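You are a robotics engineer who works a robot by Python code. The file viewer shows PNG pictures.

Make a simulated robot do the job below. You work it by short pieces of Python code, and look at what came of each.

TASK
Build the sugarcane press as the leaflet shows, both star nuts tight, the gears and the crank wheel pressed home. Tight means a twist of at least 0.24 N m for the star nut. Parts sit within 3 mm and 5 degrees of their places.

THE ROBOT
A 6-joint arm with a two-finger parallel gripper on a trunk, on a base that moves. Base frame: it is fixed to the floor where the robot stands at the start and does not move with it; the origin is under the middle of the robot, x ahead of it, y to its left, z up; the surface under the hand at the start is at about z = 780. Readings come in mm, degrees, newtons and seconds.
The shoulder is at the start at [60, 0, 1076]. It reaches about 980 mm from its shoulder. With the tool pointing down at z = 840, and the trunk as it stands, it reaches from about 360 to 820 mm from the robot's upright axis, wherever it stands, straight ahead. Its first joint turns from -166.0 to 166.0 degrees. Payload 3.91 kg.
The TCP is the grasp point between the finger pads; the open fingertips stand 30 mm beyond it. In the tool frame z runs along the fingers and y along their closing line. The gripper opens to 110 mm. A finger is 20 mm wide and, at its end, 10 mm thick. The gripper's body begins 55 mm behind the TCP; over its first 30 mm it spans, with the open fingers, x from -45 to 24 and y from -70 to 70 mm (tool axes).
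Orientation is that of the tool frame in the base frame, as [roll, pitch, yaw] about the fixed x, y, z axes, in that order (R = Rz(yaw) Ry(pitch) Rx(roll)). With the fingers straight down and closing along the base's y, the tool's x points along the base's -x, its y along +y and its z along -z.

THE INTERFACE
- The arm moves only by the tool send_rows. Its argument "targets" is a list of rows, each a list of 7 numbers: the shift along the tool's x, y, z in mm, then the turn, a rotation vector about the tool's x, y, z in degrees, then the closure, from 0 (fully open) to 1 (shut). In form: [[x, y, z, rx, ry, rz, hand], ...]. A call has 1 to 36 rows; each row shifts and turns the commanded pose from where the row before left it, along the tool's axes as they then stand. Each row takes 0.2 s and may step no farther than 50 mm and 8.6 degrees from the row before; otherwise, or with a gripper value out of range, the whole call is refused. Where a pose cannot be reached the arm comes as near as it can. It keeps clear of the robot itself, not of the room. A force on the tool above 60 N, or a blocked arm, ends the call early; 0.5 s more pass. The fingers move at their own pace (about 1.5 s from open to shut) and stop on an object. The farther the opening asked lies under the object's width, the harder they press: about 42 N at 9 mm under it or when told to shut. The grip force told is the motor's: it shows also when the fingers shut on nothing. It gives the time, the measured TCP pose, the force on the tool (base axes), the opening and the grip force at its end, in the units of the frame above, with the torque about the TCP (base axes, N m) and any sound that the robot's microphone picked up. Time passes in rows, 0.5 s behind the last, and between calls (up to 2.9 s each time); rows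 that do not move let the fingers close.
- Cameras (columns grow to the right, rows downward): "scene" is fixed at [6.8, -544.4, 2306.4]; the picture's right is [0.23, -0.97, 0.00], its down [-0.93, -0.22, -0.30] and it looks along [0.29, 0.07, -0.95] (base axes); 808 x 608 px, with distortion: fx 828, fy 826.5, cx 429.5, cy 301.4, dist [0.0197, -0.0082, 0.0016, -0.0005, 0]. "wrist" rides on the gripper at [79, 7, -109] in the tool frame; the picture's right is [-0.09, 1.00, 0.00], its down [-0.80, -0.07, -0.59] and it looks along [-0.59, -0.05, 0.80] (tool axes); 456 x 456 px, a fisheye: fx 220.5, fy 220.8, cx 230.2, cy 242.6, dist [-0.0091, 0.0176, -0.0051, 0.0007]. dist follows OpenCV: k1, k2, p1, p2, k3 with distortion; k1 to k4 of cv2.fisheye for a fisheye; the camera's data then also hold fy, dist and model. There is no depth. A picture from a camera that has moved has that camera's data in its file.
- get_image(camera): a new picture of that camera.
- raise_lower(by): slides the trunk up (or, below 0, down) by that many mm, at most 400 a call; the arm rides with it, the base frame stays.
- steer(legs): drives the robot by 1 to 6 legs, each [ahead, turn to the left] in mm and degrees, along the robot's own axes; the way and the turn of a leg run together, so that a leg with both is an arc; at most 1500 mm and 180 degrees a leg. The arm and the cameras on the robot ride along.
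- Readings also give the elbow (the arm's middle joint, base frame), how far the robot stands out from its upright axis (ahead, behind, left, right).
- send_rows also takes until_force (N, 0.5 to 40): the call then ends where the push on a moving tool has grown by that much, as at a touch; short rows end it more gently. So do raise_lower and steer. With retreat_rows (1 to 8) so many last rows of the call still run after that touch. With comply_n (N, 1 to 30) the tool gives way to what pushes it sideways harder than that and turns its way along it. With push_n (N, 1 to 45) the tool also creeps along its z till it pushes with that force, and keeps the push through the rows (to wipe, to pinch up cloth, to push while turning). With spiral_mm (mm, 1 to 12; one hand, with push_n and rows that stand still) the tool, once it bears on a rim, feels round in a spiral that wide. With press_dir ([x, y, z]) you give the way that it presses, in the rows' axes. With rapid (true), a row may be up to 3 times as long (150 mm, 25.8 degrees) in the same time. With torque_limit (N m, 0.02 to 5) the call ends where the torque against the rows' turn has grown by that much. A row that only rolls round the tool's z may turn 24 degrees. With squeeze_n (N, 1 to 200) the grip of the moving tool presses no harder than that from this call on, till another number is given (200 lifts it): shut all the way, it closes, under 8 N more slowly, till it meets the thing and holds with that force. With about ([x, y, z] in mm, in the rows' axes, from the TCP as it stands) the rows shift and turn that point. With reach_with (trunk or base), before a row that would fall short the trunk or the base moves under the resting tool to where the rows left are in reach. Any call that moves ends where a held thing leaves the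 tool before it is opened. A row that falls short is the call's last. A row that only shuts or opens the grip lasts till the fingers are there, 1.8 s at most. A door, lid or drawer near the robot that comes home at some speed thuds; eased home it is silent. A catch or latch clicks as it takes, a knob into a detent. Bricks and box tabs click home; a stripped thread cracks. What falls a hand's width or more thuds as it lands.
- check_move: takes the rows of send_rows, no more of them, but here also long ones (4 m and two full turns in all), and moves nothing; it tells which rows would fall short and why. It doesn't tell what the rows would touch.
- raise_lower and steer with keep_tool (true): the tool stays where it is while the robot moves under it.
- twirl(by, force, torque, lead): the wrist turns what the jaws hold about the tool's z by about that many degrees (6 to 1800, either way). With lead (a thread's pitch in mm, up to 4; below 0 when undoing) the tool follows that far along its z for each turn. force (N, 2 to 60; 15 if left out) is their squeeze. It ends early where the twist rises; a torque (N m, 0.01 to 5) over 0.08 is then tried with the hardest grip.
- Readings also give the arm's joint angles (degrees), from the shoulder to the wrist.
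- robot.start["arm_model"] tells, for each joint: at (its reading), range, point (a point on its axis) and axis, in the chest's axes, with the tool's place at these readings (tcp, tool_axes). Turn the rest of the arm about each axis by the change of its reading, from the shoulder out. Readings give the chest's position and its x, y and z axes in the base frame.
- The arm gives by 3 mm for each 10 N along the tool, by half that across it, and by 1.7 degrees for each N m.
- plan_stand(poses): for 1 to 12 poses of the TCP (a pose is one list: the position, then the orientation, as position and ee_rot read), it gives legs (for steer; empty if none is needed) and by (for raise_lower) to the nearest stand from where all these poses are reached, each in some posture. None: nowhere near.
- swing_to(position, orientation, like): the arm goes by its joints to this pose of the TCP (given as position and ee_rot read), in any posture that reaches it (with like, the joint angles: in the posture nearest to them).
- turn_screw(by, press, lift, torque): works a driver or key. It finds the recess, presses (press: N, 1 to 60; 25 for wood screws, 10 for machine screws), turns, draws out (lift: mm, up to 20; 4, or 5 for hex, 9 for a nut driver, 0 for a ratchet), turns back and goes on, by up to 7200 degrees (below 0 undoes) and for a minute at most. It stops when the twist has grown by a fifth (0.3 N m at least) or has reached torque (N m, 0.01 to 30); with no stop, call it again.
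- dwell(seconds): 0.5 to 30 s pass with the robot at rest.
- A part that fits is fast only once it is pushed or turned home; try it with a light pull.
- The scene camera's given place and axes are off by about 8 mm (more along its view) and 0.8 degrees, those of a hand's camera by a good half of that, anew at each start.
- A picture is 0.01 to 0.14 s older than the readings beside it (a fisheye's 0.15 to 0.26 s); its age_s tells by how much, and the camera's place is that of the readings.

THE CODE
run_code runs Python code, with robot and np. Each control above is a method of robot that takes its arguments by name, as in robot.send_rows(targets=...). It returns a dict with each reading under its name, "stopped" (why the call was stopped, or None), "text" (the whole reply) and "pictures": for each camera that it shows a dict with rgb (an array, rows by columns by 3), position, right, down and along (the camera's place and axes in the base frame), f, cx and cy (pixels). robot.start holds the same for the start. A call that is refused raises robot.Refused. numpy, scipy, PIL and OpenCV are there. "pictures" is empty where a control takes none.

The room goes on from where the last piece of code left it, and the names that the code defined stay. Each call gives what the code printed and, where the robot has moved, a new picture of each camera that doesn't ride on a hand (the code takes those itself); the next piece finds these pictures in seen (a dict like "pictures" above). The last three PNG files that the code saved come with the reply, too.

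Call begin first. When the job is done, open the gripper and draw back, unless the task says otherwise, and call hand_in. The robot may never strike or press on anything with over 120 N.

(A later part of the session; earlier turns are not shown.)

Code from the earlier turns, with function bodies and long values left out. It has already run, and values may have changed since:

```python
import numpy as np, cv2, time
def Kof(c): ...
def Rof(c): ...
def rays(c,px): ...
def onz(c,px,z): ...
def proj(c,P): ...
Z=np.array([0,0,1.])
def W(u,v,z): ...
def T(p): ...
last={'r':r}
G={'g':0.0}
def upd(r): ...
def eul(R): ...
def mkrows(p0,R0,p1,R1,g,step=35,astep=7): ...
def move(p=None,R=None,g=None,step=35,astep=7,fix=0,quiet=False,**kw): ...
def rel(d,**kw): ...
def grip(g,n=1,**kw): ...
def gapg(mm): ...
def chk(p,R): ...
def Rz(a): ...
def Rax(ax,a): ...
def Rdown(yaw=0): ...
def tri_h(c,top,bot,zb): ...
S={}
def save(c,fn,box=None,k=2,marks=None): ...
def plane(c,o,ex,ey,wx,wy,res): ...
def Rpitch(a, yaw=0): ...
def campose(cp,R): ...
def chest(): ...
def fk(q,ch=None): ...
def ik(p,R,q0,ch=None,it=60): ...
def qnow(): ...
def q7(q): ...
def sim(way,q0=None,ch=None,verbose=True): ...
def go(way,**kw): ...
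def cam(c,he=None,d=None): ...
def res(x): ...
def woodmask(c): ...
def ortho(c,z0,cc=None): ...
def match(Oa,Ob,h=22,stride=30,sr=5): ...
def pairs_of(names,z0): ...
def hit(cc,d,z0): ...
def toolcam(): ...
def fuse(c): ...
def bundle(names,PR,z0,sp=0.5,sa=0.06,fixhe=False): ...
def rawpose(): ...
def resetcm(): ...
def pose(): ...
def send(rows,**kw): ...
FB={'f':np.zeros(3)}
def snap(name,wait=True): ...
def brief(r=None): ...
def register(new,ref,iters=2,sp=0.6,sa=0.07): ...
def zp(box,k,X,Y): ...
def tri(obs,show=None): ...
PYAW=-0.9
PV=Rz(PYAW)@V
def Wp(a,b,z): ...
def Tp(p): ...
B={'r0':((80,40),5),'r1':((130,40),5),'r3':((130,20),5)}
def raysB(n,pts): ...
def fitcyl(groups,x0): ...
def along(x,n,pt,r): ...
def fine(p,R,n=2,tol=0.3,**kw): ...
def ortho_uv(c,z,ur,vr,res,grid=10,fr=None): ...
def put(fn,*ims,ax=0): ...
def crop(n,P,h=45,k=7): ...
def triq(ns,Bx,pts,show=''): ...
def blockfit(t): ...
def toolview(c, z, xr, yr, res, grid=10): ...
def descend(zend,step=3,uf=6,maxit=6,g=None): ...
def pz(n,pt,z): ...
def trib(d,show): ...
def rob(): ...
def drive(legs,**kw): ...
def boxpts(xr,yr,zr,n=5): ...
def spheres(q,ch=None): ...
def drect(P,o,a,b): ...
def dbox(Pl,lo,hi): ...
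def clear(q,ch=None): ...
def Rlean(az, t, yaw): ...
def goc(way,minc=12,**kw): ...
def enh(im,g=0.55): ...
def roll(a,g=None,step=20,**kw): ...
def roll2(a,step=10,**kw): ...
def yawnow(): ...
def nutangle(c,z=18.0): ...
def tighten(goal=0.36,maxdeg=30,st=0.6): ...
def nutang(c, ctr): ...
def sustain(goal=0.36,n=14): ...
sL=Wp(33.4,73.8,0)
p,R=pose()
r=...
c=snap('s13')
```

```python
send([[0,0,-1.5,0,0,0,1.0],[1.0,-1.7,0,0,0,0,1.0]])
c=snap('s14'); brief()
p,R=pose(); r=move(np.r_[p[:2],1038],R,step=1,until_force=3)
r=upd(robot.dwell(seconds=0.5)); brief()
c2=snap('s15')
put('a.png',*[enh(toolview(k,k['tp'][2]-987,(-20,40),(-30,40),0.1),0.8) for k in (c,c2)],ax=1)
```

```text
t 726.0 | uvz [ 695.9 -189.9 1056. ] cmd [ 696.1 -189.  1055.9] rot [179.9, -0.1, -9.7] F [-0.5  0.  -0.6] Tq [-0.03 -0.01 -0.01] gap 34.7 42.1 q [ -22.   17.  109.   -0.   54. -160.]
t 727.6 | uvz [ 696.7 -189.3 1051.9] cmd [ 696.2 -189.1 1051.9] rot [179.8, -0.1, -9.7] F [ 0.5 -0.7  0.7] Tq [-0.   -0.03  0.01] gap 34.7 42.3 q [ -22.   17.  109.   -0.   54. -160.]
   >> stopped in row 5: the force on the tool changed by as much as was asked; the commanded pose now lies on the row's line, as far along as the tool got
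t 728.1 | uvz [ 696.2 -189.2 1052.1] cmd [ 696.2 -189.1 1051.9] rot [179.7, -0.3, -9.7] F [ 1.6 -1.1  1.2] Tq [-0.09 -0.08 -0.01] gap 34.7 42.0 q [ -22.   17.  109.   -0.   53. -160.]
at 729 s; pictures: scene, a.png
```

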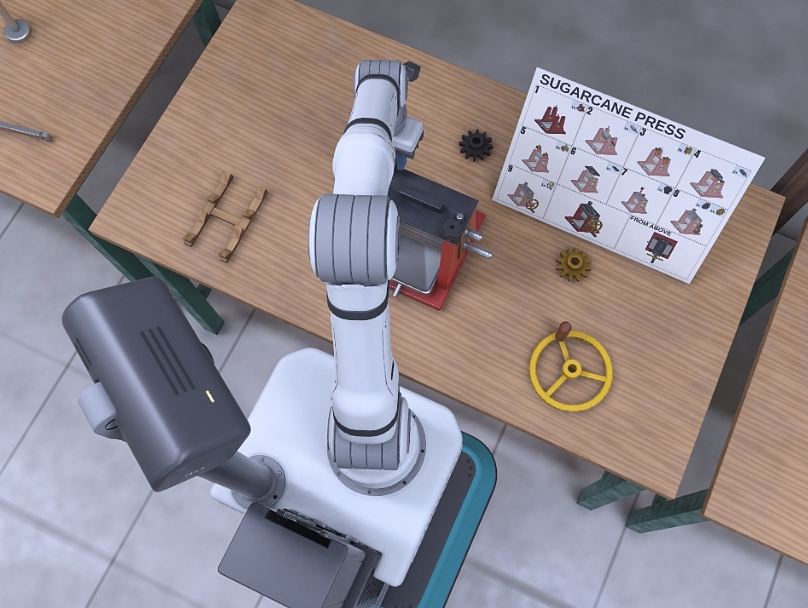

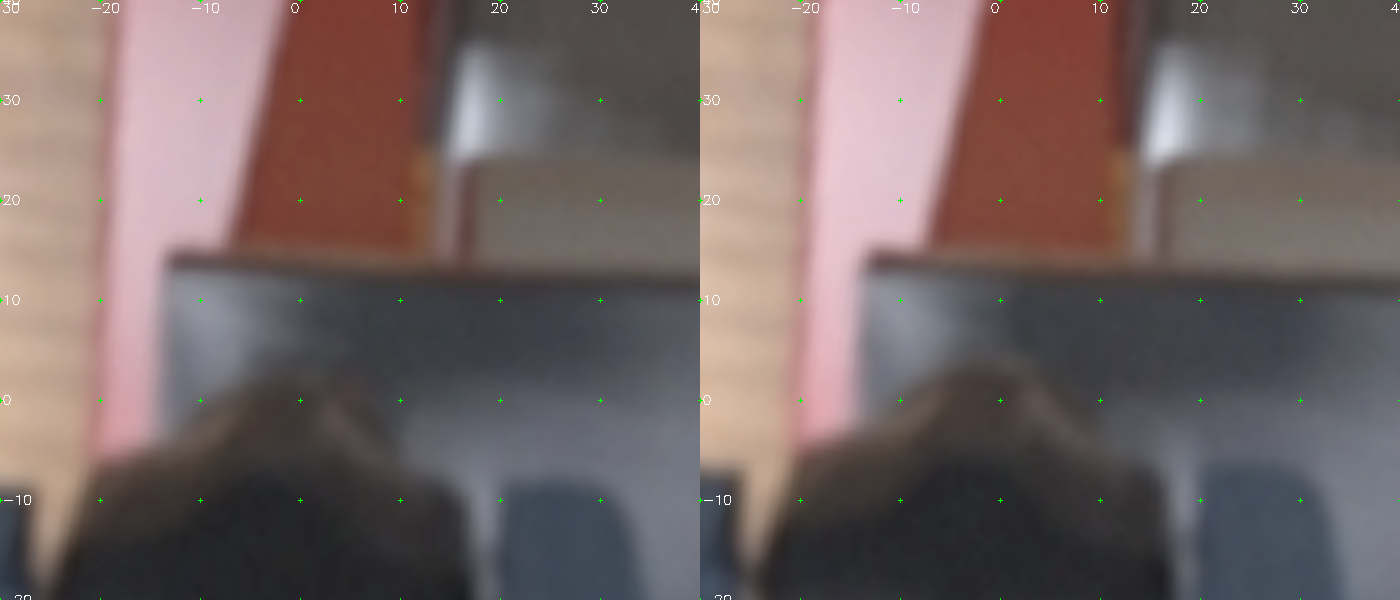

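```python
send([[0.4,0.6,0,0,0,0,1.0]])
for i in range(3):
    r=send([[0,0,0,0,0,0,1.0]]*6,push_n=5); brief()
    if r['position'][2]<1043: break
if r['position'][2]<1044:
    for i in range(4):
        r=roll2(80,push_n=5,torque_limit=0.2); brief()
        if r['stopped']: break
    r=send([[0,0,-1,0,0,0,1.0]]*4,until_force=12); r=upd(robot.dwell(seconds=0.5)); brief()
    send([[0,0,1,0,0,0,1.0]]*2); r=upd(robot.dwell(seconds=0.5)); brief()
```

```text
t 730.4 | uvz [ 696.6 -188.7 1048.6] cmd [ 696.6 -188.7 1048.6] rot [179.6, 0.0, -9.8] F [ 1.3 -2.   1. ] Tq [-0.13 -0.07  0.02] gap 34.7 41.7 q [ -22.   18.  109.   -1.   53. -160.]
t 732.1 | uvz [ 695.5 -190.5 1041.5] cmd [ 695.5 -190.5 1041.5] rot [179.7, -0.1, -9.7] F [ 1.6 -2.8  0.1] Tq [-0.13 -0.07 -0.01] gap 34.7 41.3 q [ -22.   18.  110.   -0.   52. -160.]
t 734.1 | uvz [ 695.7 -190.7 1041. ] cmd [ 695.7 -190.7 1041. ] rot [179.9, -0.4, -89.4] F [ 2.  -7.7  5.1] Tq [-0.05  0.36 -0.01] gap 34.7 43.0 q [-22.  18. 110.  -0.  52. -80.]
t 736.3 | uvz [ 695.8 -189.9 1041.3] cmd [ 695.8 -189.9 1041.3] rot [179.9, -0.2, -169.1] F [-3.3 -6.   5.9] Tq [-0.13  0.19  0.  ] gap 34.7 41.4 q [-22.  18. 110.   0.  52.  -1.]
t 738.3 | uvz [ 694.7 -188.9 1039.4] cmd [ 694.7 -188.9 1039.4] rot [179.9, -0.1, 110.6] F [-2.4 -1.8  4.9] Tq [-0.02  0.02  0.05] gap 34.7 41.8 q [-22.  18. 110.   0.  52.  80.]
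t 740.4 | uvz [ 696.1 -189.4 1039.1] cmd [ 696.1 -189.4 1039.1] rot [179.9, -0.1, 30.6] F [ 0.5 -3.   5.6] Tq [-0.04 -0.01  0.05] gap 34.7 42.2 q [-22.  18. 110.  -0.  52. 160.]
t 741.9 | uvz [ 696.1 -189.5 1039.2] cmd [ 696.  -189.5 1042.3] rot [179.9, -0.1, 30.5] F [ 1.6  0.9 -7.3] Tq [ 0.02 -0.06  0.02] gap 34.7 41.8 q [-22.  18. 110.   0.  52. 160.]
t 743.0 | uvz [ 696.1 -189.4 1039.1] cmd [ 696.  -189.3 1040. ] rot [179.9, 0.0, 30.5] F [ 0.6 -3.  -0.9] Tq [-0.05  0.02  0.02] gap 34.7 42.1 q [-22.  18. 110.  -0.  52. 160.]
at 743 s; pictures: scene
```

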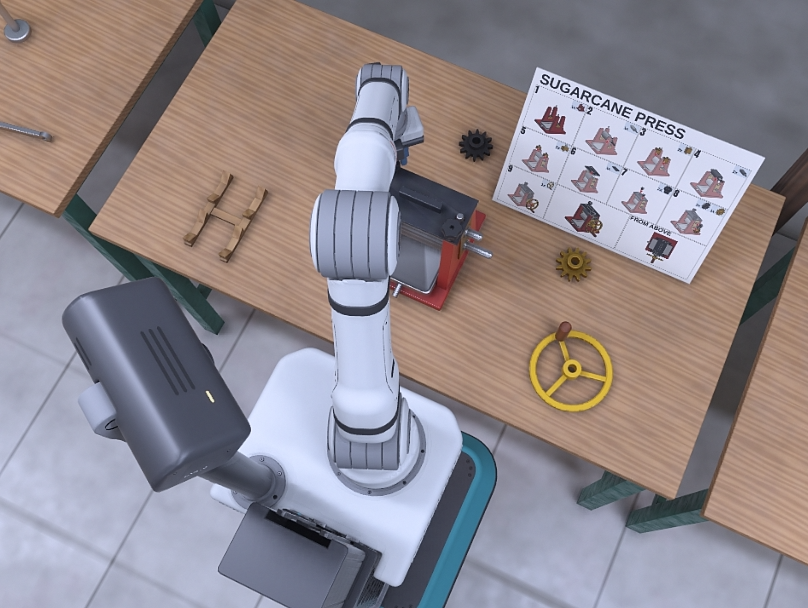

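```python
grip(gapg(46)); roll(-200)
pt=W(695.7,-189.9,1038.5)
move(pt,Rdown(yawnow())); fine(pt,Rdown(yawnow()))
r=upd(robot.twirl(by=900,force=20,torque=0.35,lead=1.25)); resetcm(); brief(r)
G['g']=gapg(r['finger_gap'])
c=snap('s16')
if 'stopped:' not in r['text']:
    roll(-40-qnow()[5],g=gapg(46)); pt=W(695.7,-189.9,1036.3)
    move(pt,Rdown(yawnow())); fine(pt,Rdown(yawnow()))
    r=upd(robot.twirl(by=900,force=20,torque=0.35,lead=1.25)); resetcm(); brief(r)
    G['g']=gapg(r['finger_gap'])
c2=snap('s17')
put('a.png',*[enh(toolview(k,17.5,(-25,30),(-30,30),0.1)) for k in (c,c2)],ax=1)
```

```text
t 743.8 | uvz [ 695.8 -188.7 1039.6] cmd [ 696.  -189.3 1040. ] rot [179.9, -0.1, 30.5] F [ 0.1 -1.5 -0.4] Tq [ 0.   -0.01  0.01] gap 45.6 0.1 q [-22.  18. 110.  -0.  52. 160.]
t 746.8 | uvz [ 696.5 -189.2 1038.9] cmd [ 696.1 -189.6 1038.7] rot [179.9, 0.3, -129.4] F [0.7 0.  0.5] Tq [ 0.03 -0.    0.03] gap 45.6 0.0 q [-22.  18. 110.   0.  52. -41.]
t 748.1 | uvz [ 694.8 -191.3 1038.8] cmd [ 695.5 -190.3 1038.6] rot [179.6, -0.1, -129.6] F [0.1 0.2 0.1] Tq [ 0.06  0.02 -0.01] gap 45.6 0.1 q [-22.  18. 110.   0.  52. -41.]
t 799.9 | uvz [ 696.1 -190.7 1034.2] cmd [ 696.1 -190.7 1034.2] rot [179.9, -0.9, 50.2] F [0.1 0.  0.2] Tq [-0.02 -0.02 -0.02] gap 53.8 0.1 q [-22.  18. 111.   0.  50. 140.]
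   >> fingers rolled: 900.0 | strokes: 6
t 803.3 | uvz [ 696.1 -190.8 1037.1] cmd [ 695.9 -190.4 1036.7] rot [-179.8, 0.0, -130.2] F [ 0.5 -0.2  0.2] Tq [-0.    0.01 -0.02] gap 46.0 0.1 q [-22.  18. 110.  -0.  51. -39.]
t 803.7 | uvz [ 695.9 -190.2 1035.7] cmd [ 695.8 -190.  1036.1] rot [-179.8, 0.0, -130.2] F [-0.4 -0.4 -0.9] Tq [0.02 0.   0.02] gap 46.0 0.0 q [-22.  18. 110.  -0.  51. -39.]
t 829.5 | uvz [ 695.5 -190.5 1032.2] cmd [ 695.5 -190.5 1032.2] rot [180.0, 0.2, -162.3] F [-0.2  0.   0.3] Tq [ 0.   -0.01  0.01] gap 52.8 0.0 q [-22.  19. 111.   0.  50.  -8.]
   >> fingers rolled: 242.0 | strokes: 4 | stopped: the twist at the wrist rose to the torque asked for
at 830 s; pictures: scene, a.png
```

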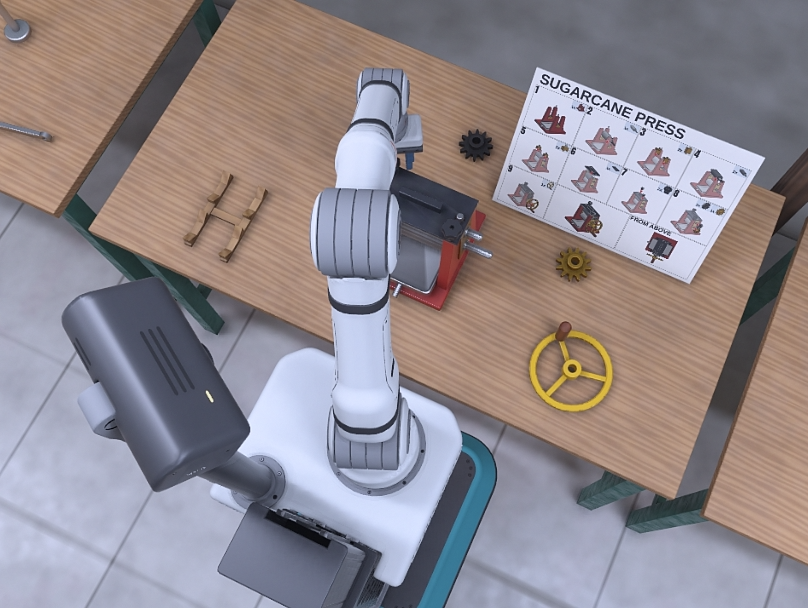

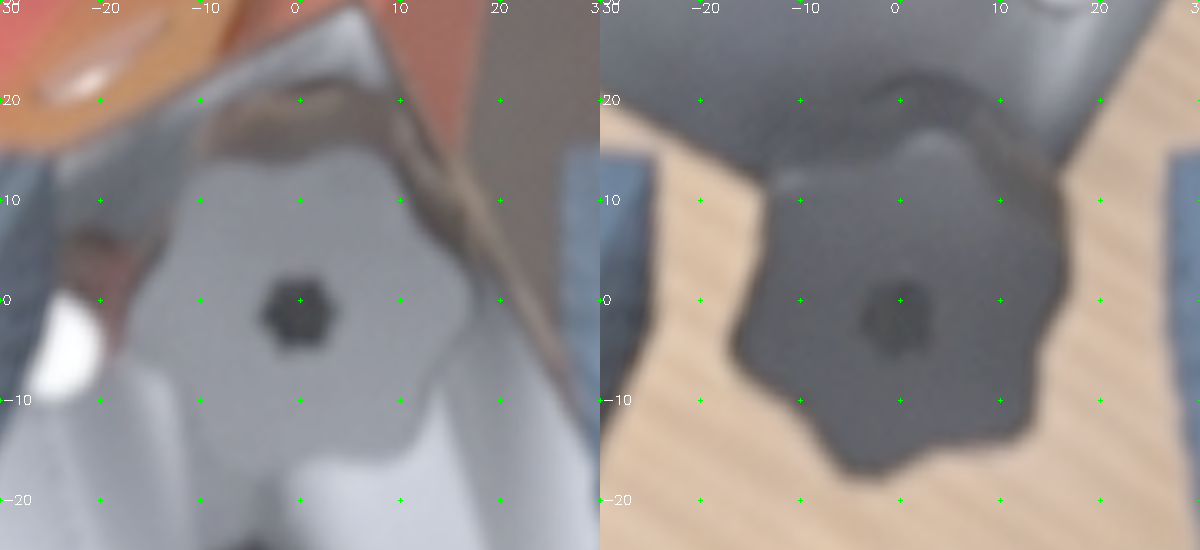

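```python
send([[0,0,-2,0,0,0,G['g']]])
sustain(n=10)
p,R=pose(); move(np.r_[p[:2],1100],R,step=12,until_force=6)
goc([(W(860,-200,1080),Rdown(-20)),(W(908,-250,900),Rdown(-90))],g=gapg(50)); c=snap('k1')
goc([(W(908,-274,870),Rdown(-90))]); c2=snap('k2')
goc([(W(935,-235,880),Rdown(-30))]); c3=snap('k3')
put('a.png',*[enh(ortho_uv(k,806,(865,950),(-317,-232),0.17),0.5) for k in (c,c2,c3)],ax=1)
put('b.png',*[enh(ortho_uv(k,791,(865,950),(-317,-232),0.17),0.5) for k in (c,c2,c3)],ax=1)
```

```text
t 831.3 | uvz [ 696.2 -189.3 1035.5] cmd [ 695.8 -189.9 1034.9] rot [-179.9, 0.2, -162.3] F [ 0.2 -0.7  0.1] Tq [-0.05 -0.05  0.01] gap 33.7 42.3 q [-22.  18. 110.  -0.  51.  -7.]
[(0.37, -7.1), (0.25, -6.9), (0.38, -6.5), (0.24, -6.3), (0.36, -6.0), (0.24, -5.8), (0.38, -5.4), (0.27, -5.2), (0.36, -4.8), (0.25, -4.6)]
t 836.4 | uvz [ 696.2 -189.3 1035.5] cmd [ 696.1 -189.5 1035.4] rot [-179.8, 0.1, -165.1] F [-1.6  2.7  1.4] Tq [-0.03  0.    0.25] gap 33.7 42.3 q [-22.  18. 110.  -0.  51.  -5.]
t 837.4 | uvz [ 696.4 -189.3 1035.3] cmd [ 696.1 -189.5 1035.4] rot [-179.8, 0.1, -165.1] F [-0.3 -0.1  0.4] Tq [ 0.06  0.02 -0.02] gap 47.5 0.2 q [-22.  18. 110.  -0.  51.  -4.]
t 840.4 | uvz [ 695.8 -190.2 1100.3] cmd [ 696.  -189.6 1100. ] rot [-179.8, 0.1, -165.1] F [-0.2  0.3 -0.5] Tq [-0.    0.01  0.01] gap 47.5 0.0 q [-22.  14. 106.  -0.  60.  -4.]
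clearance {'leaf': 53, 'stove': 683, 'press': 59, 'table': 90}
t 842.4 | uvz [ 857.8 -200.8 1082.8] cmd [ 858.8 -200.4 1081.5] rot [180.0, -0.2, 148.2] F [-0.2 -0.1  0.4] Tq [ 0.    0.   -0.01] gap 49.6 0.1 q [-16.  36.  74.   0.  70.  35.]
t 844.7 | uvz [ 910.4 -251.   898.9] cmd [ 909.7 -250.7  899.2] rot [-179.9, 0.0, 78.5] F [0.2 0.9 0.2] Tq [-0.02  0.02 -0.01] gap 49.6 0.0 q [-10.  53.  72.   0.  55. 100.]
clearance {'leaf': 30, 'stove': 668, 'press': 106, 'table': 60}
t 846.1 | uvz [ 907.8 -273.   870.6] cmd [ 907.9 -273.6  870.3] rot [-180.0, -0.1, 78.5] F [-0.2 -0.  -0.4] Tq [-0.04  0.    0.  ] gap 49.6 0.0 q [-8. 55. 74.  0. 51. 98.]
clearance {'leaf': 18, 'stove': 669, 'press': 105, 'table': 61}
t 848.8 | uvz [ 935.  -236.   880.5] cmd [ 935.  -235.6  880.3] rot [-180.0, 0.3, 138.7] F [ 0.6 -0.3 -0.5] Tq [ 0.02  0.01 -0.02] gap 49.6 0.1 q [-11.  58.  64.  -0.  57.  41.]
at 849 s; pictures: scene, a.png, b.png
```

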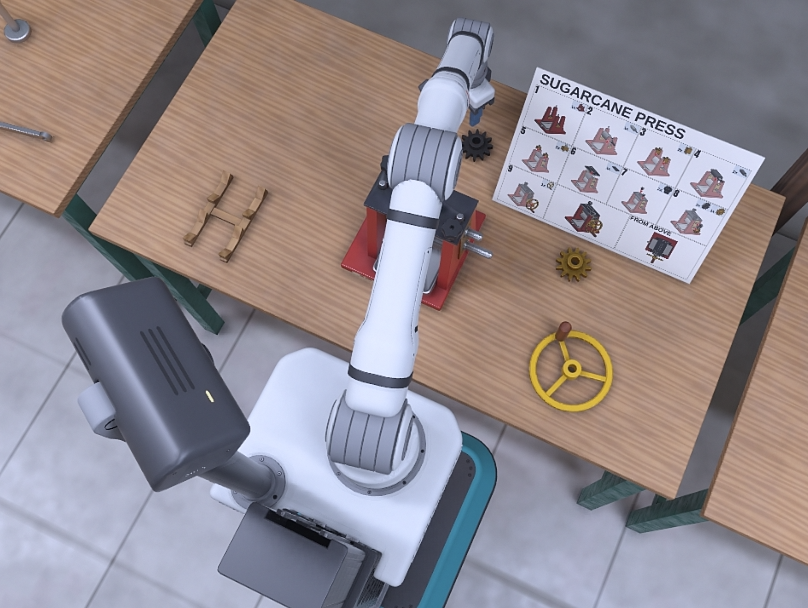

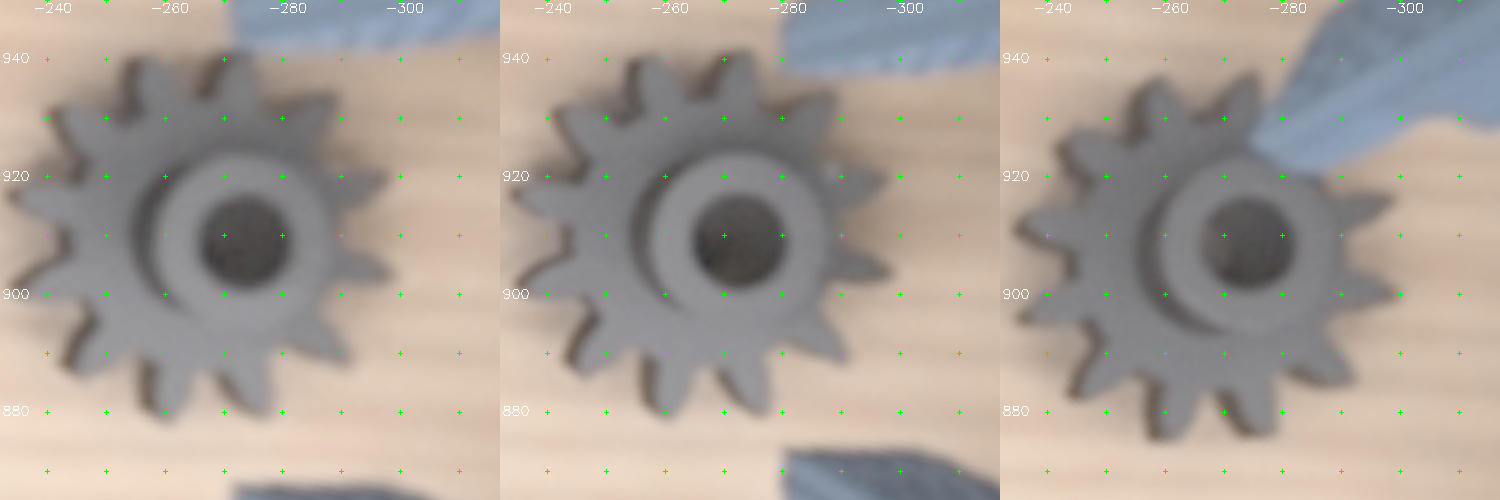

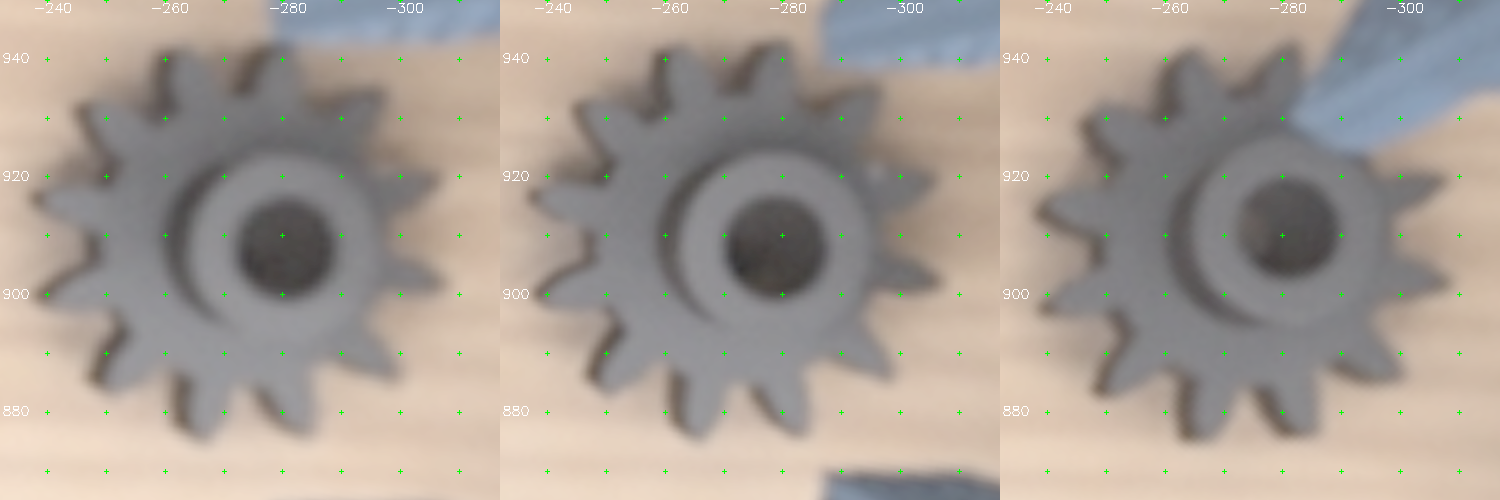

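```python
gKc=np.array([908.8,-273.3])
def steady(limit=0.42,maxdeg=25):
    grip(1.0); q0=qnow()[5]; t0=upd(robot.dwell(seconds=0.5))['wrist_torque'][2]
    r=send([[0,0,0,0,0,0.7,1.0]]*int(maxdeg/0.7),torque_limit=limit); brief(); print('turned',round(qnow()[5]-q0,1),'t0',t0)
    grip(gapg(48))
goc([(W(860,-200,1090),Rdown(-10)),(W(695.7,-190,1090),Rdown(25))],g=gapg(50))
pt=W(695.7,-190,1036); r=move(pt,Rdown(25),step=8,until_force=4); fine(pt,Rdown(25))
c0=snap('s18'); steady(); c1=snap('s19')
put('a.png',*[enh(ortho_uv(c,1018,(671,721),(-215,-165),0.08)) for c in (c0,c1)],ax=1)
```

```text
clearance {'leaf': 26, 'stove': 683, 'press': 54, 'table': 84}
t 851.2 | uvz [ 858.9 -201.  1090.5] cmd [ 859.3 -200.6 1090.3] rot [-180.0, 0.0, 158.3] F [ 0.4 -0.5  0.1] Tq [-0.04  0.01 -0.01] gap 49.6 0.1 q [-16.  35.  73.   0.  71.  25.]
t 853.1 | uvz [ 693.9 -191.8 1089.8] cmd [ 694.7 -191.  1089.9] rot [179.8, 0.1, -166.7] F [ 0.7  0.1 -0.4] Tq [ 0.    0.04 -0.01] gap 49.6 0.0 q [-22.  14. 107.   0.  59.  -4.]
t 855.6 | uvz [ 695.4 -189.1 1035.1] cmd [ 695.6 -189.6 1035.7] rot [-179.6, 0.0, -166.2] F [-0.5 -1.1 -0.5] Tq [-0.01 -0.    0.  ] gap 49.6 0.1 q [-22.  19. 110.  -0.  51.  -3.]
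t 856.7 | uvz [ 696.1 -188.2 1035.6] cmd [ 695.8 -189.6 1035.9] rot [179.7, 0.0, -166.6] F [ 0.5 -0.6  0.8] Tq [-0.02  0.02 -0.01] gap 49.6 0.1 q [-22.  19. 110.   0.  51.  -3.]
t 857.9 | uvz [ 697.  -191.9 1035.8] cmd [ 695.8 -189.6 1035.9] rot [179.8, 0.0, -166.6] F [ 0.2 -1.3  0.3] Tq [-0.01  0.02  0.06] gap 33.9 42.3 q [-22.  19. 110.   0.  51.  -3.]
t 861.3 | uvz [ 697.  -191.9 1035.7] cmd [ 697.  -191.9 1035.7] rot [179.9, 0.0, -170.8] F [-0.3  0.5 -0.1] Tq [-0.02 -0.01 -0.22] gap 33.9 41.9 q [-22.  19. 110.   0.  51.   1.]
   >> stopped in row 9: the torque grew by the amount asked; the commanded pose is now the measured one
turned 4.1 t0 0.0
t 861.9 | uvz [ 697.1 -191.9 1035.5] cmd [ 697.  -191.9 1035.7] rot [179.8, 0.0, -170.3] F [-0.1 -0.2  0.2] Tq [-0.01  0.01  0.01] gap 47.8 0.2 q [-22.  19. 110.   0.  51.   0.]
at 862 s; pictures: scene, a.png
```

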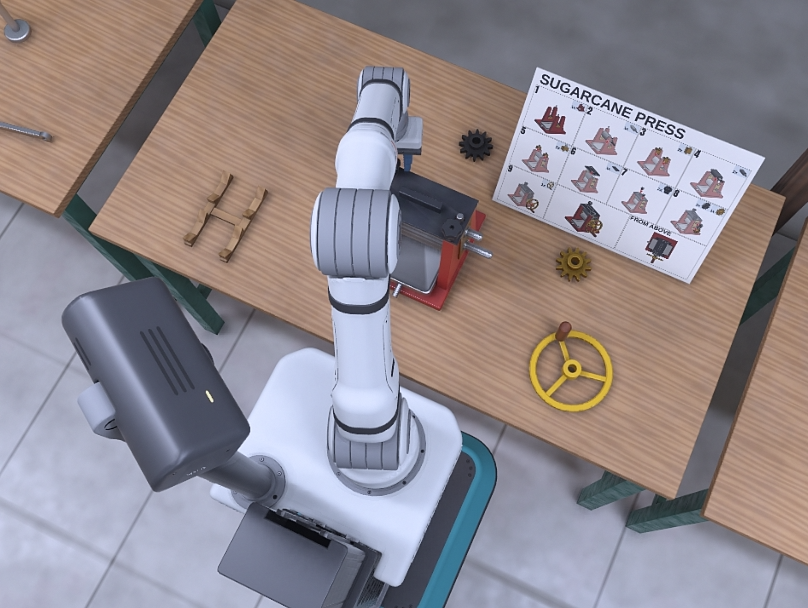

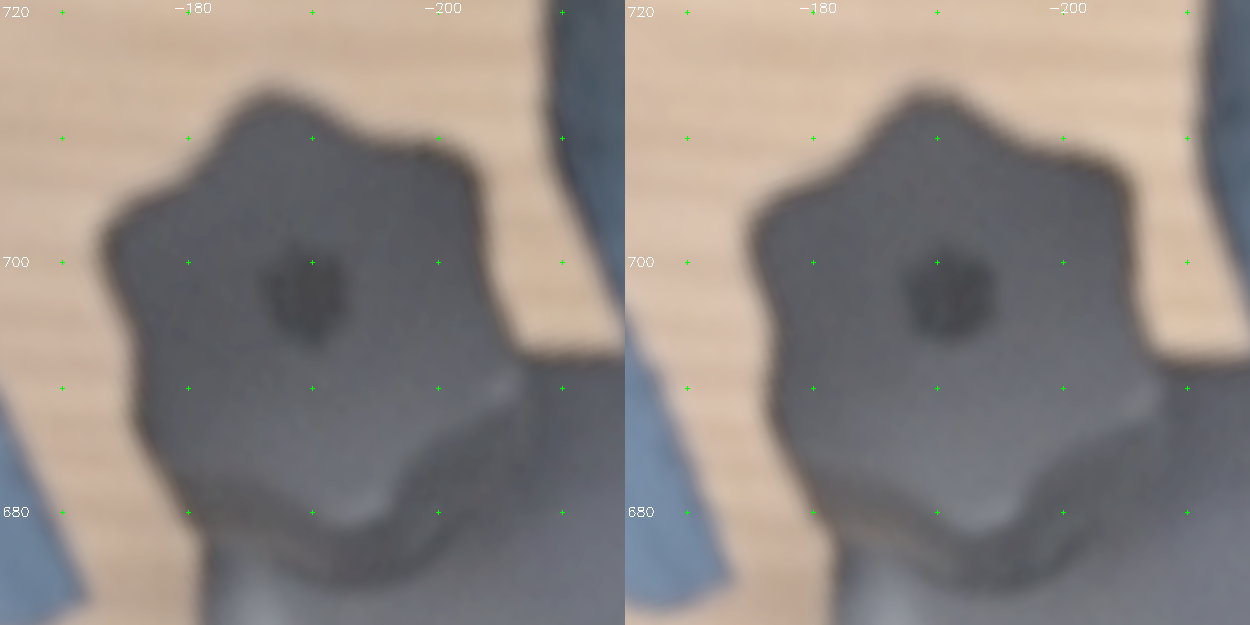

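```python
p,R=pose(); move(np.r_[p[:2],1085],R,step=12,until_force=6)
goc([(W(627.7,-337.2,1085),Rdown(10))],g=gapg(50))
pt=W(627.7,-337.2,1036); r=move(pt,Rdown(10),step=8,until_force=4); fine(pt,Rdown(10))
c0=snap('s20'); steady(); c1=snap('s21')
put('a.png',*[enh(ortho_uv(c,1018,(603,653),(-362,-312),0.08)) for c in (c0,c1)],ax=1)
p,R=pose(); move(np.r_[p[:2],1100],R,step=12,until_force=6)
# plan the level poses
def Rside(roll_=0): # tool z along the shafts, camera above
    return Rax(PV,roll_)@np.array([Z,np.cross(PV,Z),PV]).T
print(np.linalg.det(Rside()))
for uu,vv in ((195,-365),(100,-365),(50,-365),(100,-550)):
    ch2=(W(uu,vv,1076),Rz(-11.5))
    for z in (945,883):
        for b in (-134,-230):
            for q0 in ([30,30,100,-90,90,0],[30,30,100,90,-90,0]):
                q,e=ik(Wp(0,b,z),Rside(),q0,ch2); print(uu,vv,z,b,q.round(0),round(e,1),clear(q,ch2))
```

```text
t 865.0 | uvz [ 696.  -190.3 1083.9] cmd [ 696.5 -191.1 1084.4] rot [179.7, 0.0, -170.3] F [ 0.1 -0.2 -0.1] Tq [-0.01 -0.02 -0.01] gap 47.8 0.0 q [-22.  15. 107.   0.  58.   0.]
clearance {'leaf': 244, 'stove': 617, 'press': 48, 'table': 274}
t 866.4 | uvz [ 628.6 -334.3 1084.6] cmd [ 628.1 -335.7 1084.8] rot [-179.9, 0.0, 178.8] F [-0.2 -0.6 -0.3] Tq [-0.    0.01 -0.02] gap 49.7 0.0 q [ -5.   2. 124.  -0.  54.  -5.]
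t 868.8 | uvz [ 627.7 -337.6 1035.4] cmd [ 627.7 -337.4 1035.8] rot [-179.8, 0.0, 178.8] F [-0.2  0.1 -0.3] Tq [ 0.02  0.01 -0.02] gap 49.7 0.0 q [ -5.   6. 128.  -0.  46.  -6.]
t 869.2 | uvz [ 627.7 -337.6 1035.3] cmd [ 627.7 -337.3 1035.8] rot [-179.8, 0.0, 178.3] F [-0.1 -0.2  0.4] Tq [-0.01  0.04  0.  ] gap 49.7 0.0 q [ -5.   6. 128.  -0.  46.  -5.]
t 870.4 | uvz [ 627.9 -337.3 1035.7] cmd [ 627.7 -337.3 1035.8] rot [-180.0, -0.1, 178.3] F [-0.1  0.7  0.2] Tq [ 0.06 -0.01  0.01] gap 34.4 41.3 q [ -5.   6. 127.   0.  46.  -6.]
t 874.6 | uvz [ 627.5 -337.4 1035.7] cmd [ 627.5 -337.4 1035.7] rot [179.9, 0.0, 171.4] F [-0.8 -0.4  0.6] Tq [ 0.01  0.07 -0.03] gap 33.9 41.8 q [ -5.   6. 128.   0.  46.   1.]
   >> stopped in row 12: the torque grew by the amount asked; the commanded pose is now the measured one
turned 6.9 t0 -0.01
t 875.4 | uvz [ 627.7 -337.3 1035.5] cmd [ 627.5 -337.4 1035.7] rot [179.8, 0.0, 171.4] F [ 0.2 -0.1  0.1] Tq [-0.01 -0.01 -0.01] gap 48.0 0.0 q [ -5.   6. 128.   0.  46.   1.]
t 878.9 | uvz [ 627.4 -337.  1100. ] cmd [ 627.4 -337.2 1100. ] rot [179.8, 0.0, 171.4] F [-1.2 -0.  -0.6] Tq [-0.02 -0.01  0.02] gap 48.0 0.0 q [ -5.   1. 122.   0.  57.   1.]
0.9999999999999996
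195 -365 945 -134 [ 31.  52. 114.  61.  97.  13.] 0.0 {'leaf': 117, 'stove': 368, 'press': 12, 'table': 107}
195 -365 945 -134 [ 31.  52. 114. 241. -97. 193.] 0.0 {'leaf': 117, 'stove': 368, 'press': 12, 'table': 107}
195 -365 945 -230 [ 40.  55. 104.  53. 103.  17.] 0.0 {'leaf': 117, 'stove': 276, 'press': 108, 'table': 107}
195 -365 945 -230 [  40.   55.  104.  233. -103.  197.] 0.0 {'leaf': 117, 'stove': 276, 'press': 108, 'table': 107}
195 -365 883 -134 [ 31.  60. 110.  61.  95.   8.] 0.0 {'leaf': 87, 'stove': 368, 'press': 12, 'table': 45}
195 -365 883 -134 [ 31.  60. 110. 241. -95. 188.] 0.0 {'leaf': 87, 'stove': 368, 'press': 12, 'table': 45}
195 -365 883 -230 [ 40.  63. 100.  52. 101.  14.] 0.0 {'leaf': 87, 'stove': 276, 'press': 108, 'table': 45}
195 -365 883 -230 [  40.   63.  100.  232. -101.  194.] 0.0 {'leaf': 87, 'stove': 276, 'press': 108, 'table': 45}
100 -365 945 -134 [ 26.  57.  97.  68. 100.  23.] 0.0 {'leaf': 117, 'stove': 368, 'press': 12, 'table': 107}
100 -365 945 -134 [  26.   57.   97.   68. -260.   23.] 0.0 {'leaf': 117, 'stove': 368, 'press': 12, 'table': 107}
100 -365 945 -230 [ 34.  61.  87.  61. 107.  28.] 0.0 {'leaf': 117, 'stove': 276, 'press': 108, 'table': 107}
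100 -365 945 -230 [  34.   61.   87.   61. -253.   28.] 0.0 {'leaf': 117, 'stove': 276, 'press': 108, 'table': 107}
100 -365 883 -134 [26. 65. 94. 67. 99. 20.] 0.0 {'leaf': 87, 'stove': 368, 'press': 12, 'table': 45}
100 -365 883 -134 [ 26.  65.  94. 247. -99. 200.] 0.0 {'leaf': 87, 'stove': 368, 'press': 12, 'table': 45}
100 -365 883 -230 [ 34.  68.  83.  60. 105.  25.] 0.0 {'leaf': 87, 'stove': 276, 'press': 108, 'table': 45}
100 -365 883 -230 [  34.   68.   83.   60. -255.   25.] 0.0 {'leaf': 87, 'stove': 276, 'press': 108, 'table': 45}
50 -365 945 -134 [ 23.  61.  87.  71. 102.  30.] 0.0 {'leaf': 117, 'stove': 368, 'press': 12, 'table': 107}
50 -365 945 -134 [  23.   61.   87.   71. -258.   30.] 0.0 {'leaf': 117, 'stove': 368, 'press': 12, 'table': 107}
50 -365 945 -230 [ 31.  65.  77.  65. 108.  34.] 0.0 {'leaf': 117, 'stove': 276, 'press': 108, 'table': 107}
50 -365 945 -230 [  31.   65.   77.   65. -252.   34.] 0.0 {'leaf': 117, 'stove': 276, 'press': 108, 'table': 107}
50 -365 883 -134 [ 23.  68.  83.  70. 101.  27.] 0.0 {'leaf': 87, 'stove': 368, 'press': 12, 'table': 45}
50 -365 883 -134 [  23.   68.   83.   70. -259.   27.] 0.0 {'leaf': 87, 'stove': 368, 'press': 12, 'table': 45}
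50 -365 883 -230 [ 31.  72.  72.  64. 107.  32.] 0.0 {'leaf': 87, 'stove': 276, 'press': 108, 'table': 45}
50 -365 883 -230 [  31.   72.   72.   64. -253.   32.] 0.0 {'leaf': 87, 'stove': 276, 'press': 108, 'table': 45}
100 -550 945 -134 [  6.  54. 108.  85.  92.  19.] 0.0 {'leaf': 117, 'stove': 368, 'press': 12, 'table': 107}
100 -550 945 -134 [  6.  54. 108. 265. -92. 199.] 0.0 {'leaf': 117, 'stove': 368, 'press': 12, 'table': 107}
100 -550 945 -230 [ 17.  55. 104.  75.  96.  20.] 0.0 {'leaf': 117, 'stove': 276, 'press': 108, 'table': 107}
100 -550 945 -230 [ 17.  55. 104. 255. -96. 200.] 0.0 {'leaf': 117, 'stove': 276, 'press': 108, 'table': 107}
100 -550 883 -134 [  6.  62. 104.  85.  91.  14.] 0.0 {'leaf': 87, 'stove': 368, 'press': 12, 'table': 45}
100 -550 883 -134 [  6.  62. 104. 265. -91. 194.] 0.0 {'leaf': 87, 'stove': 368, 'press': 12, 'table': 45}
100 -550 883 -230 [ 17.  63. 100.  75.  95.  16.] 0.0 {'leaf': 87, 'stove': 276, 'press': 108, 'table': 45}
100 -550 883 -230 [ 17.  63. 100. 255. -95. 196.] 0.0 {'leaf': 87, 'stove': 276, 'press': 108, 'table': 45}
at 879 s; pictures: scene, a.png
```

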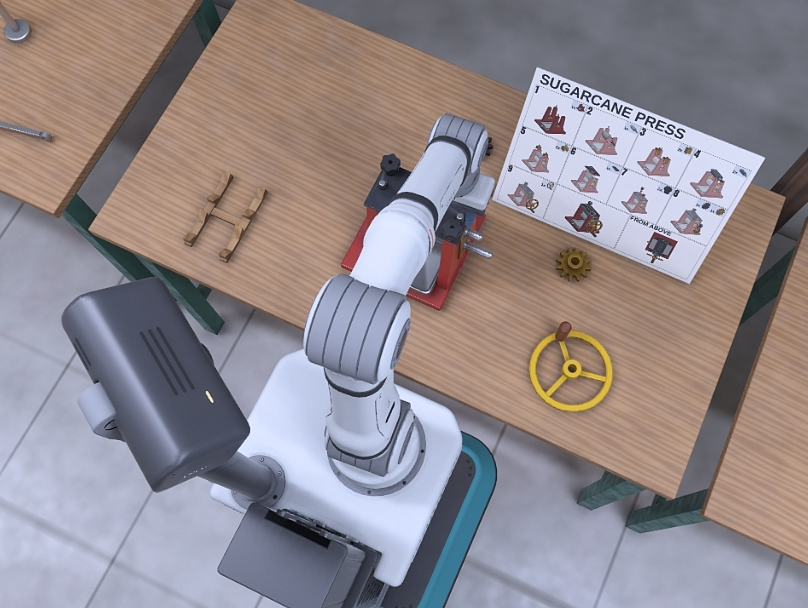

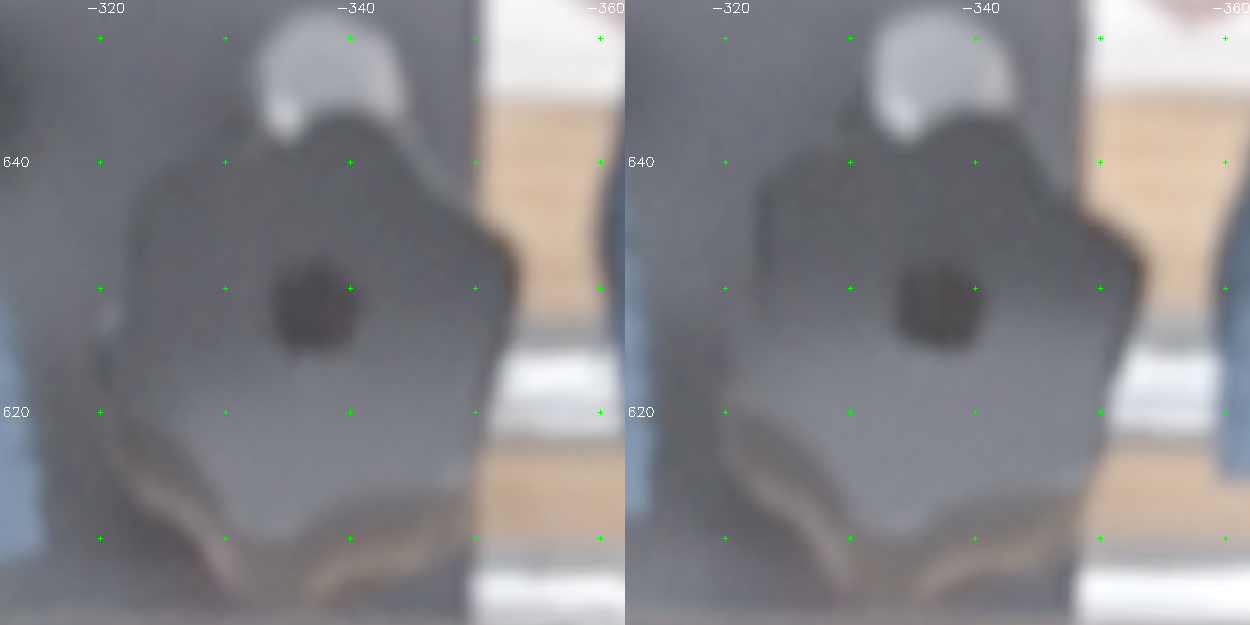

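```python
ns=['c0','c3','c4','c10']
a=[crop(n,W(560,-612,810),70,5) for n in ns]
put('a.png',np.hstack(a[:2]),np.hstack(a[2:])); BW=dict(B)
```

```text
at 879 s; pictures: a.png
```

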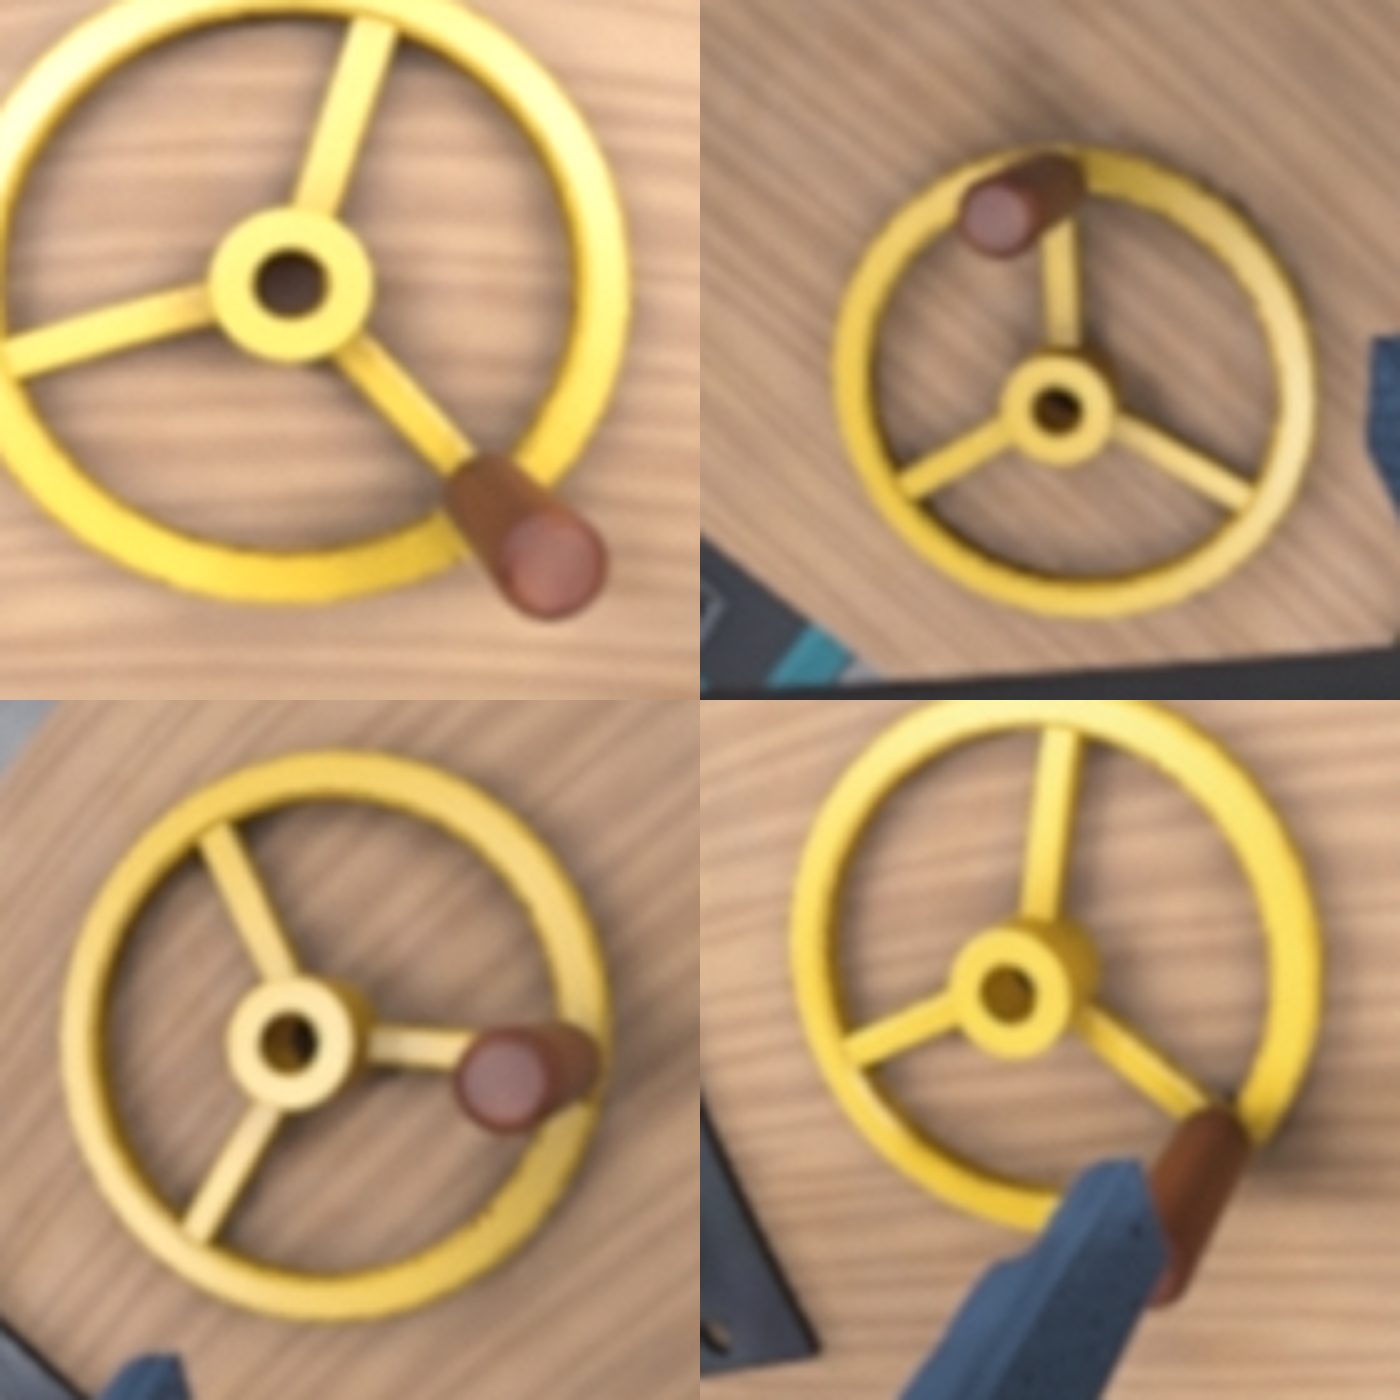

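```python
hub=triq(ns,BW,[(291,285),(1056,409),(289,1043),(1008,993)],'hub top')
hnd=triq(ns,BW,[(553,565),(997,218),(505,1081),None],'handle top')
sp1=triq(ns,BW,[(376,20),(1247,502),(214,830),(1062,730)],'spoke end 1')
sp2=triq(ns,BW,[(12,358),(905,488),(198,1236),(852,1055)],'spoke end 2')
h=T(hnd-hub); aW=np.degrees(np.arctan2(h[1],h[0])); print(aW,np.hypot(h[0],h[1]))
hb=T(hub)
goc([(W(600,-560,1080),Rdown(20)),(W(hb[0],hb[1],890),Rdown(aW))],g=gapg(52))
c=snap('w0'); put('a.png',toolview(c,890-hb[2],(-50,80),(-80,80),0.16))
```

```text
hub top [ 544.1 -623.3  803.7] res [0.3 0.9 0.2 0.6]
handle top [ 596.  -581.3  857.6] res [0.1 0.1 0.2]
spoke end 1 [ 499.  -624.4  781.5] res [30.6 83.7 30.3 25.1]
spoke end 2 [ 549.2 -633.   882.5] res [32.9 31.9 27.  21.9]
38.98056384652511 66.75676480749271
clearance {'leaf': 238, 'stove': 362, 'press': 58, 'table': 80}
t 880.8 | uvz [ 598.7 -558.8 1080.1] cmd [ 599.2 -559.3 1080.1] rot [180.0, -0.1, -171.3] F [-0.4  0.2  0. ] Tq [-0.05 -0.01  0.01] gap 52.0 0.1 q [ 29.   5. 121.  -0.  54. -49.]
t 882.5 | uvz [ 544.6 -624.2  891.9] cmd [ 544.4 -623.8  891.1] rot [-179.9, 0.1, -152.7] F [ 0.4 -0.5 -0.1] Tq [ 0.    0.   -0.01] gap 52.0 0.1 q [ 41.  26. 131.   0.  23. -81.]
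at 883 s; pictures: scene, a.png
```

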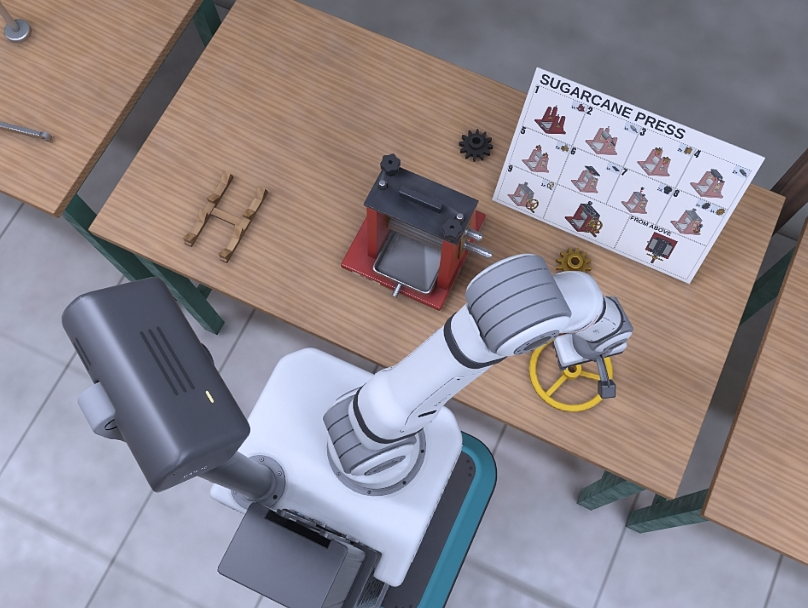

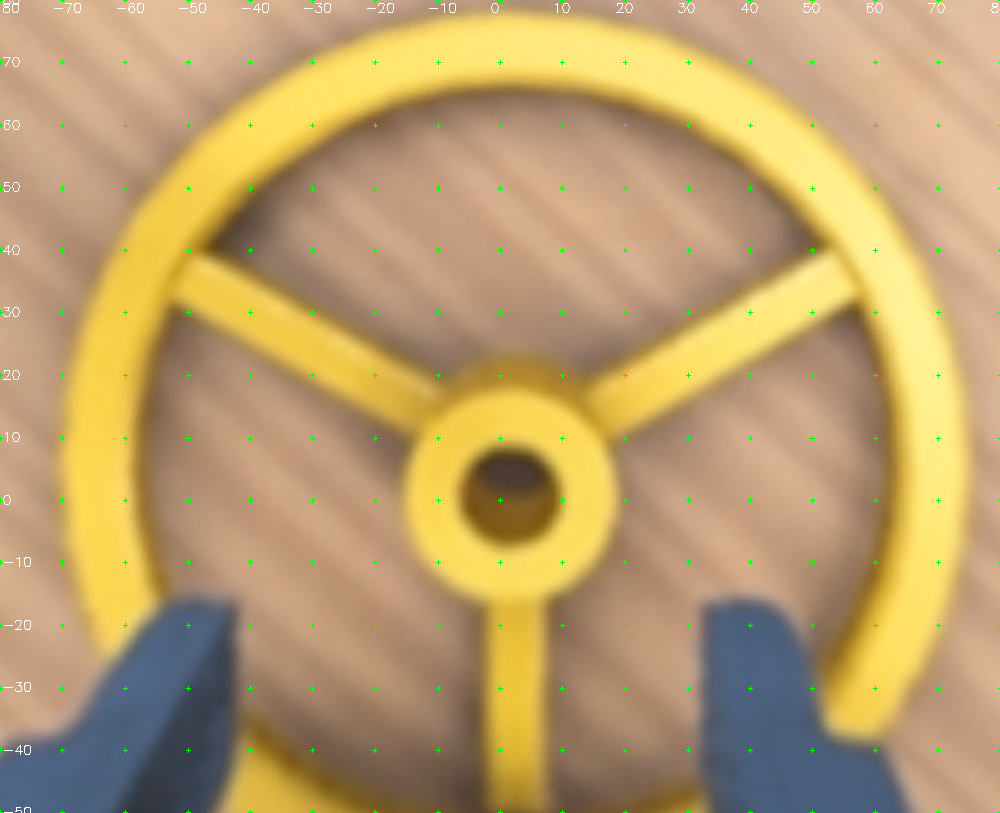

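```python
send([[0.3,1.3,0,0,0,0,G['g']]])
p,R=pose(); r=move(np.r_[p[:2],822.5],R,step=8,until_force=4)
c=snap('w1'); put('a.png',toolview(c,822.5-hb[2],(-30,40),(-40,40),0.1))
assert not r['stopped']
grip(1.0); rel((0,0,25),step=6); snap('w2'); brief()
FB['f']=np.array([0,0,last['r']['mean force'][2]])
Rw=Rdown(-90+PYAW)
goc([(W(570,-700,860),Rdown(-25)),(W(590,-785,835),Rw)],step=20,astep=5)
p,R=pose(); r=move(p-Z*18,R,step=1.5,until_force=4)
```

```text
t 886.4 | uvz [ 544.  -623.4  822.6] cmd [ 543.9 -623.5  822.5] rot [-180.0, 0.0, -152.8] F [-0.5 -0.8  0.7] Tq [-0.03 -0.01  0.01] gap 52.0 0.0 q [ 41.  36. 131.   0.  13. -81.]
t 887.9 | uvz [ 544.1 -623.4  822.9] cmd [ 543.9 -623.5  822.5] rot [-179.9, 0.0, -152.8] F [-0.2 -0.1  0.3] Tq [-0.2  -0.1  -0.09] gap 33.3 41.7 q [ 41.  36. 131.   0.  13. -80.]
t 889.4 | uvz [ 545.  -623.6  846.8] cmd [ 544.1 -623.5  847.6] rot [-180.0, 0.0, -152.8] F [-0.2  0.2 -4.1] Tq [-0.    0.01 -0.02] gap 33.3 41.4 q [ 41.  32. 131.   0.  17. -80.]
t 889.9 | uvz [ 545.  -623.7  846.9] cmd [ 544.1 -623.5  847.6] rot [-179.9, 0.0, -152.8] F [ 0.  -0.2 -4.2] Tq [-0.02 -0.   -0.03] gap 33.3 41.6 q [ 41.  32. 131.   0.  17. -80.]
clearance {'leaf': 169, 'stove': 201, 'press': 189, 'table': 25}
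t 892.9 | uvz [ 571.6 -700.1  857.6] cmd [ 570.9 -700.1  858.7] rot [-180.0, -0.3, 143.5] F [ 0.   0.  -4.3] Tq [ 0.03  0.02 -0.01] gap 33.3 42.3 q [ 46.  36. 118.  -0.  26. -21.]
t 896.2 | uvz [ 590.  -784.4  834.6] cmd [ 590.  -784.6  834.8] rot [-180.0, 0.4, 77.7] F [ 0.5  0.1 -4. ] Tq [-0.02  0.03 -0.02] gap 33.3 42.1 q [ 51.  45. 104.  -0.  32.  40.]
t 898.7 | uvz [ 590.4 -783.5  822.3] cmd [ 590.1 -784.2  822.3] rot [-180.0, 0.4, 77.8] F [-0.1  0.4 -5.1] Tq [-0.01 -0.   -0.02] gap 33.3 42.3 q [ 51.  46. 103.  -0.  30.  40.]
   >> stopped in row 10: the force on the tool changed by as much as was asked; the commanded pose now lies on the row's line, as far along as the tool got
at 899 s; pictures: scene, a.png
```

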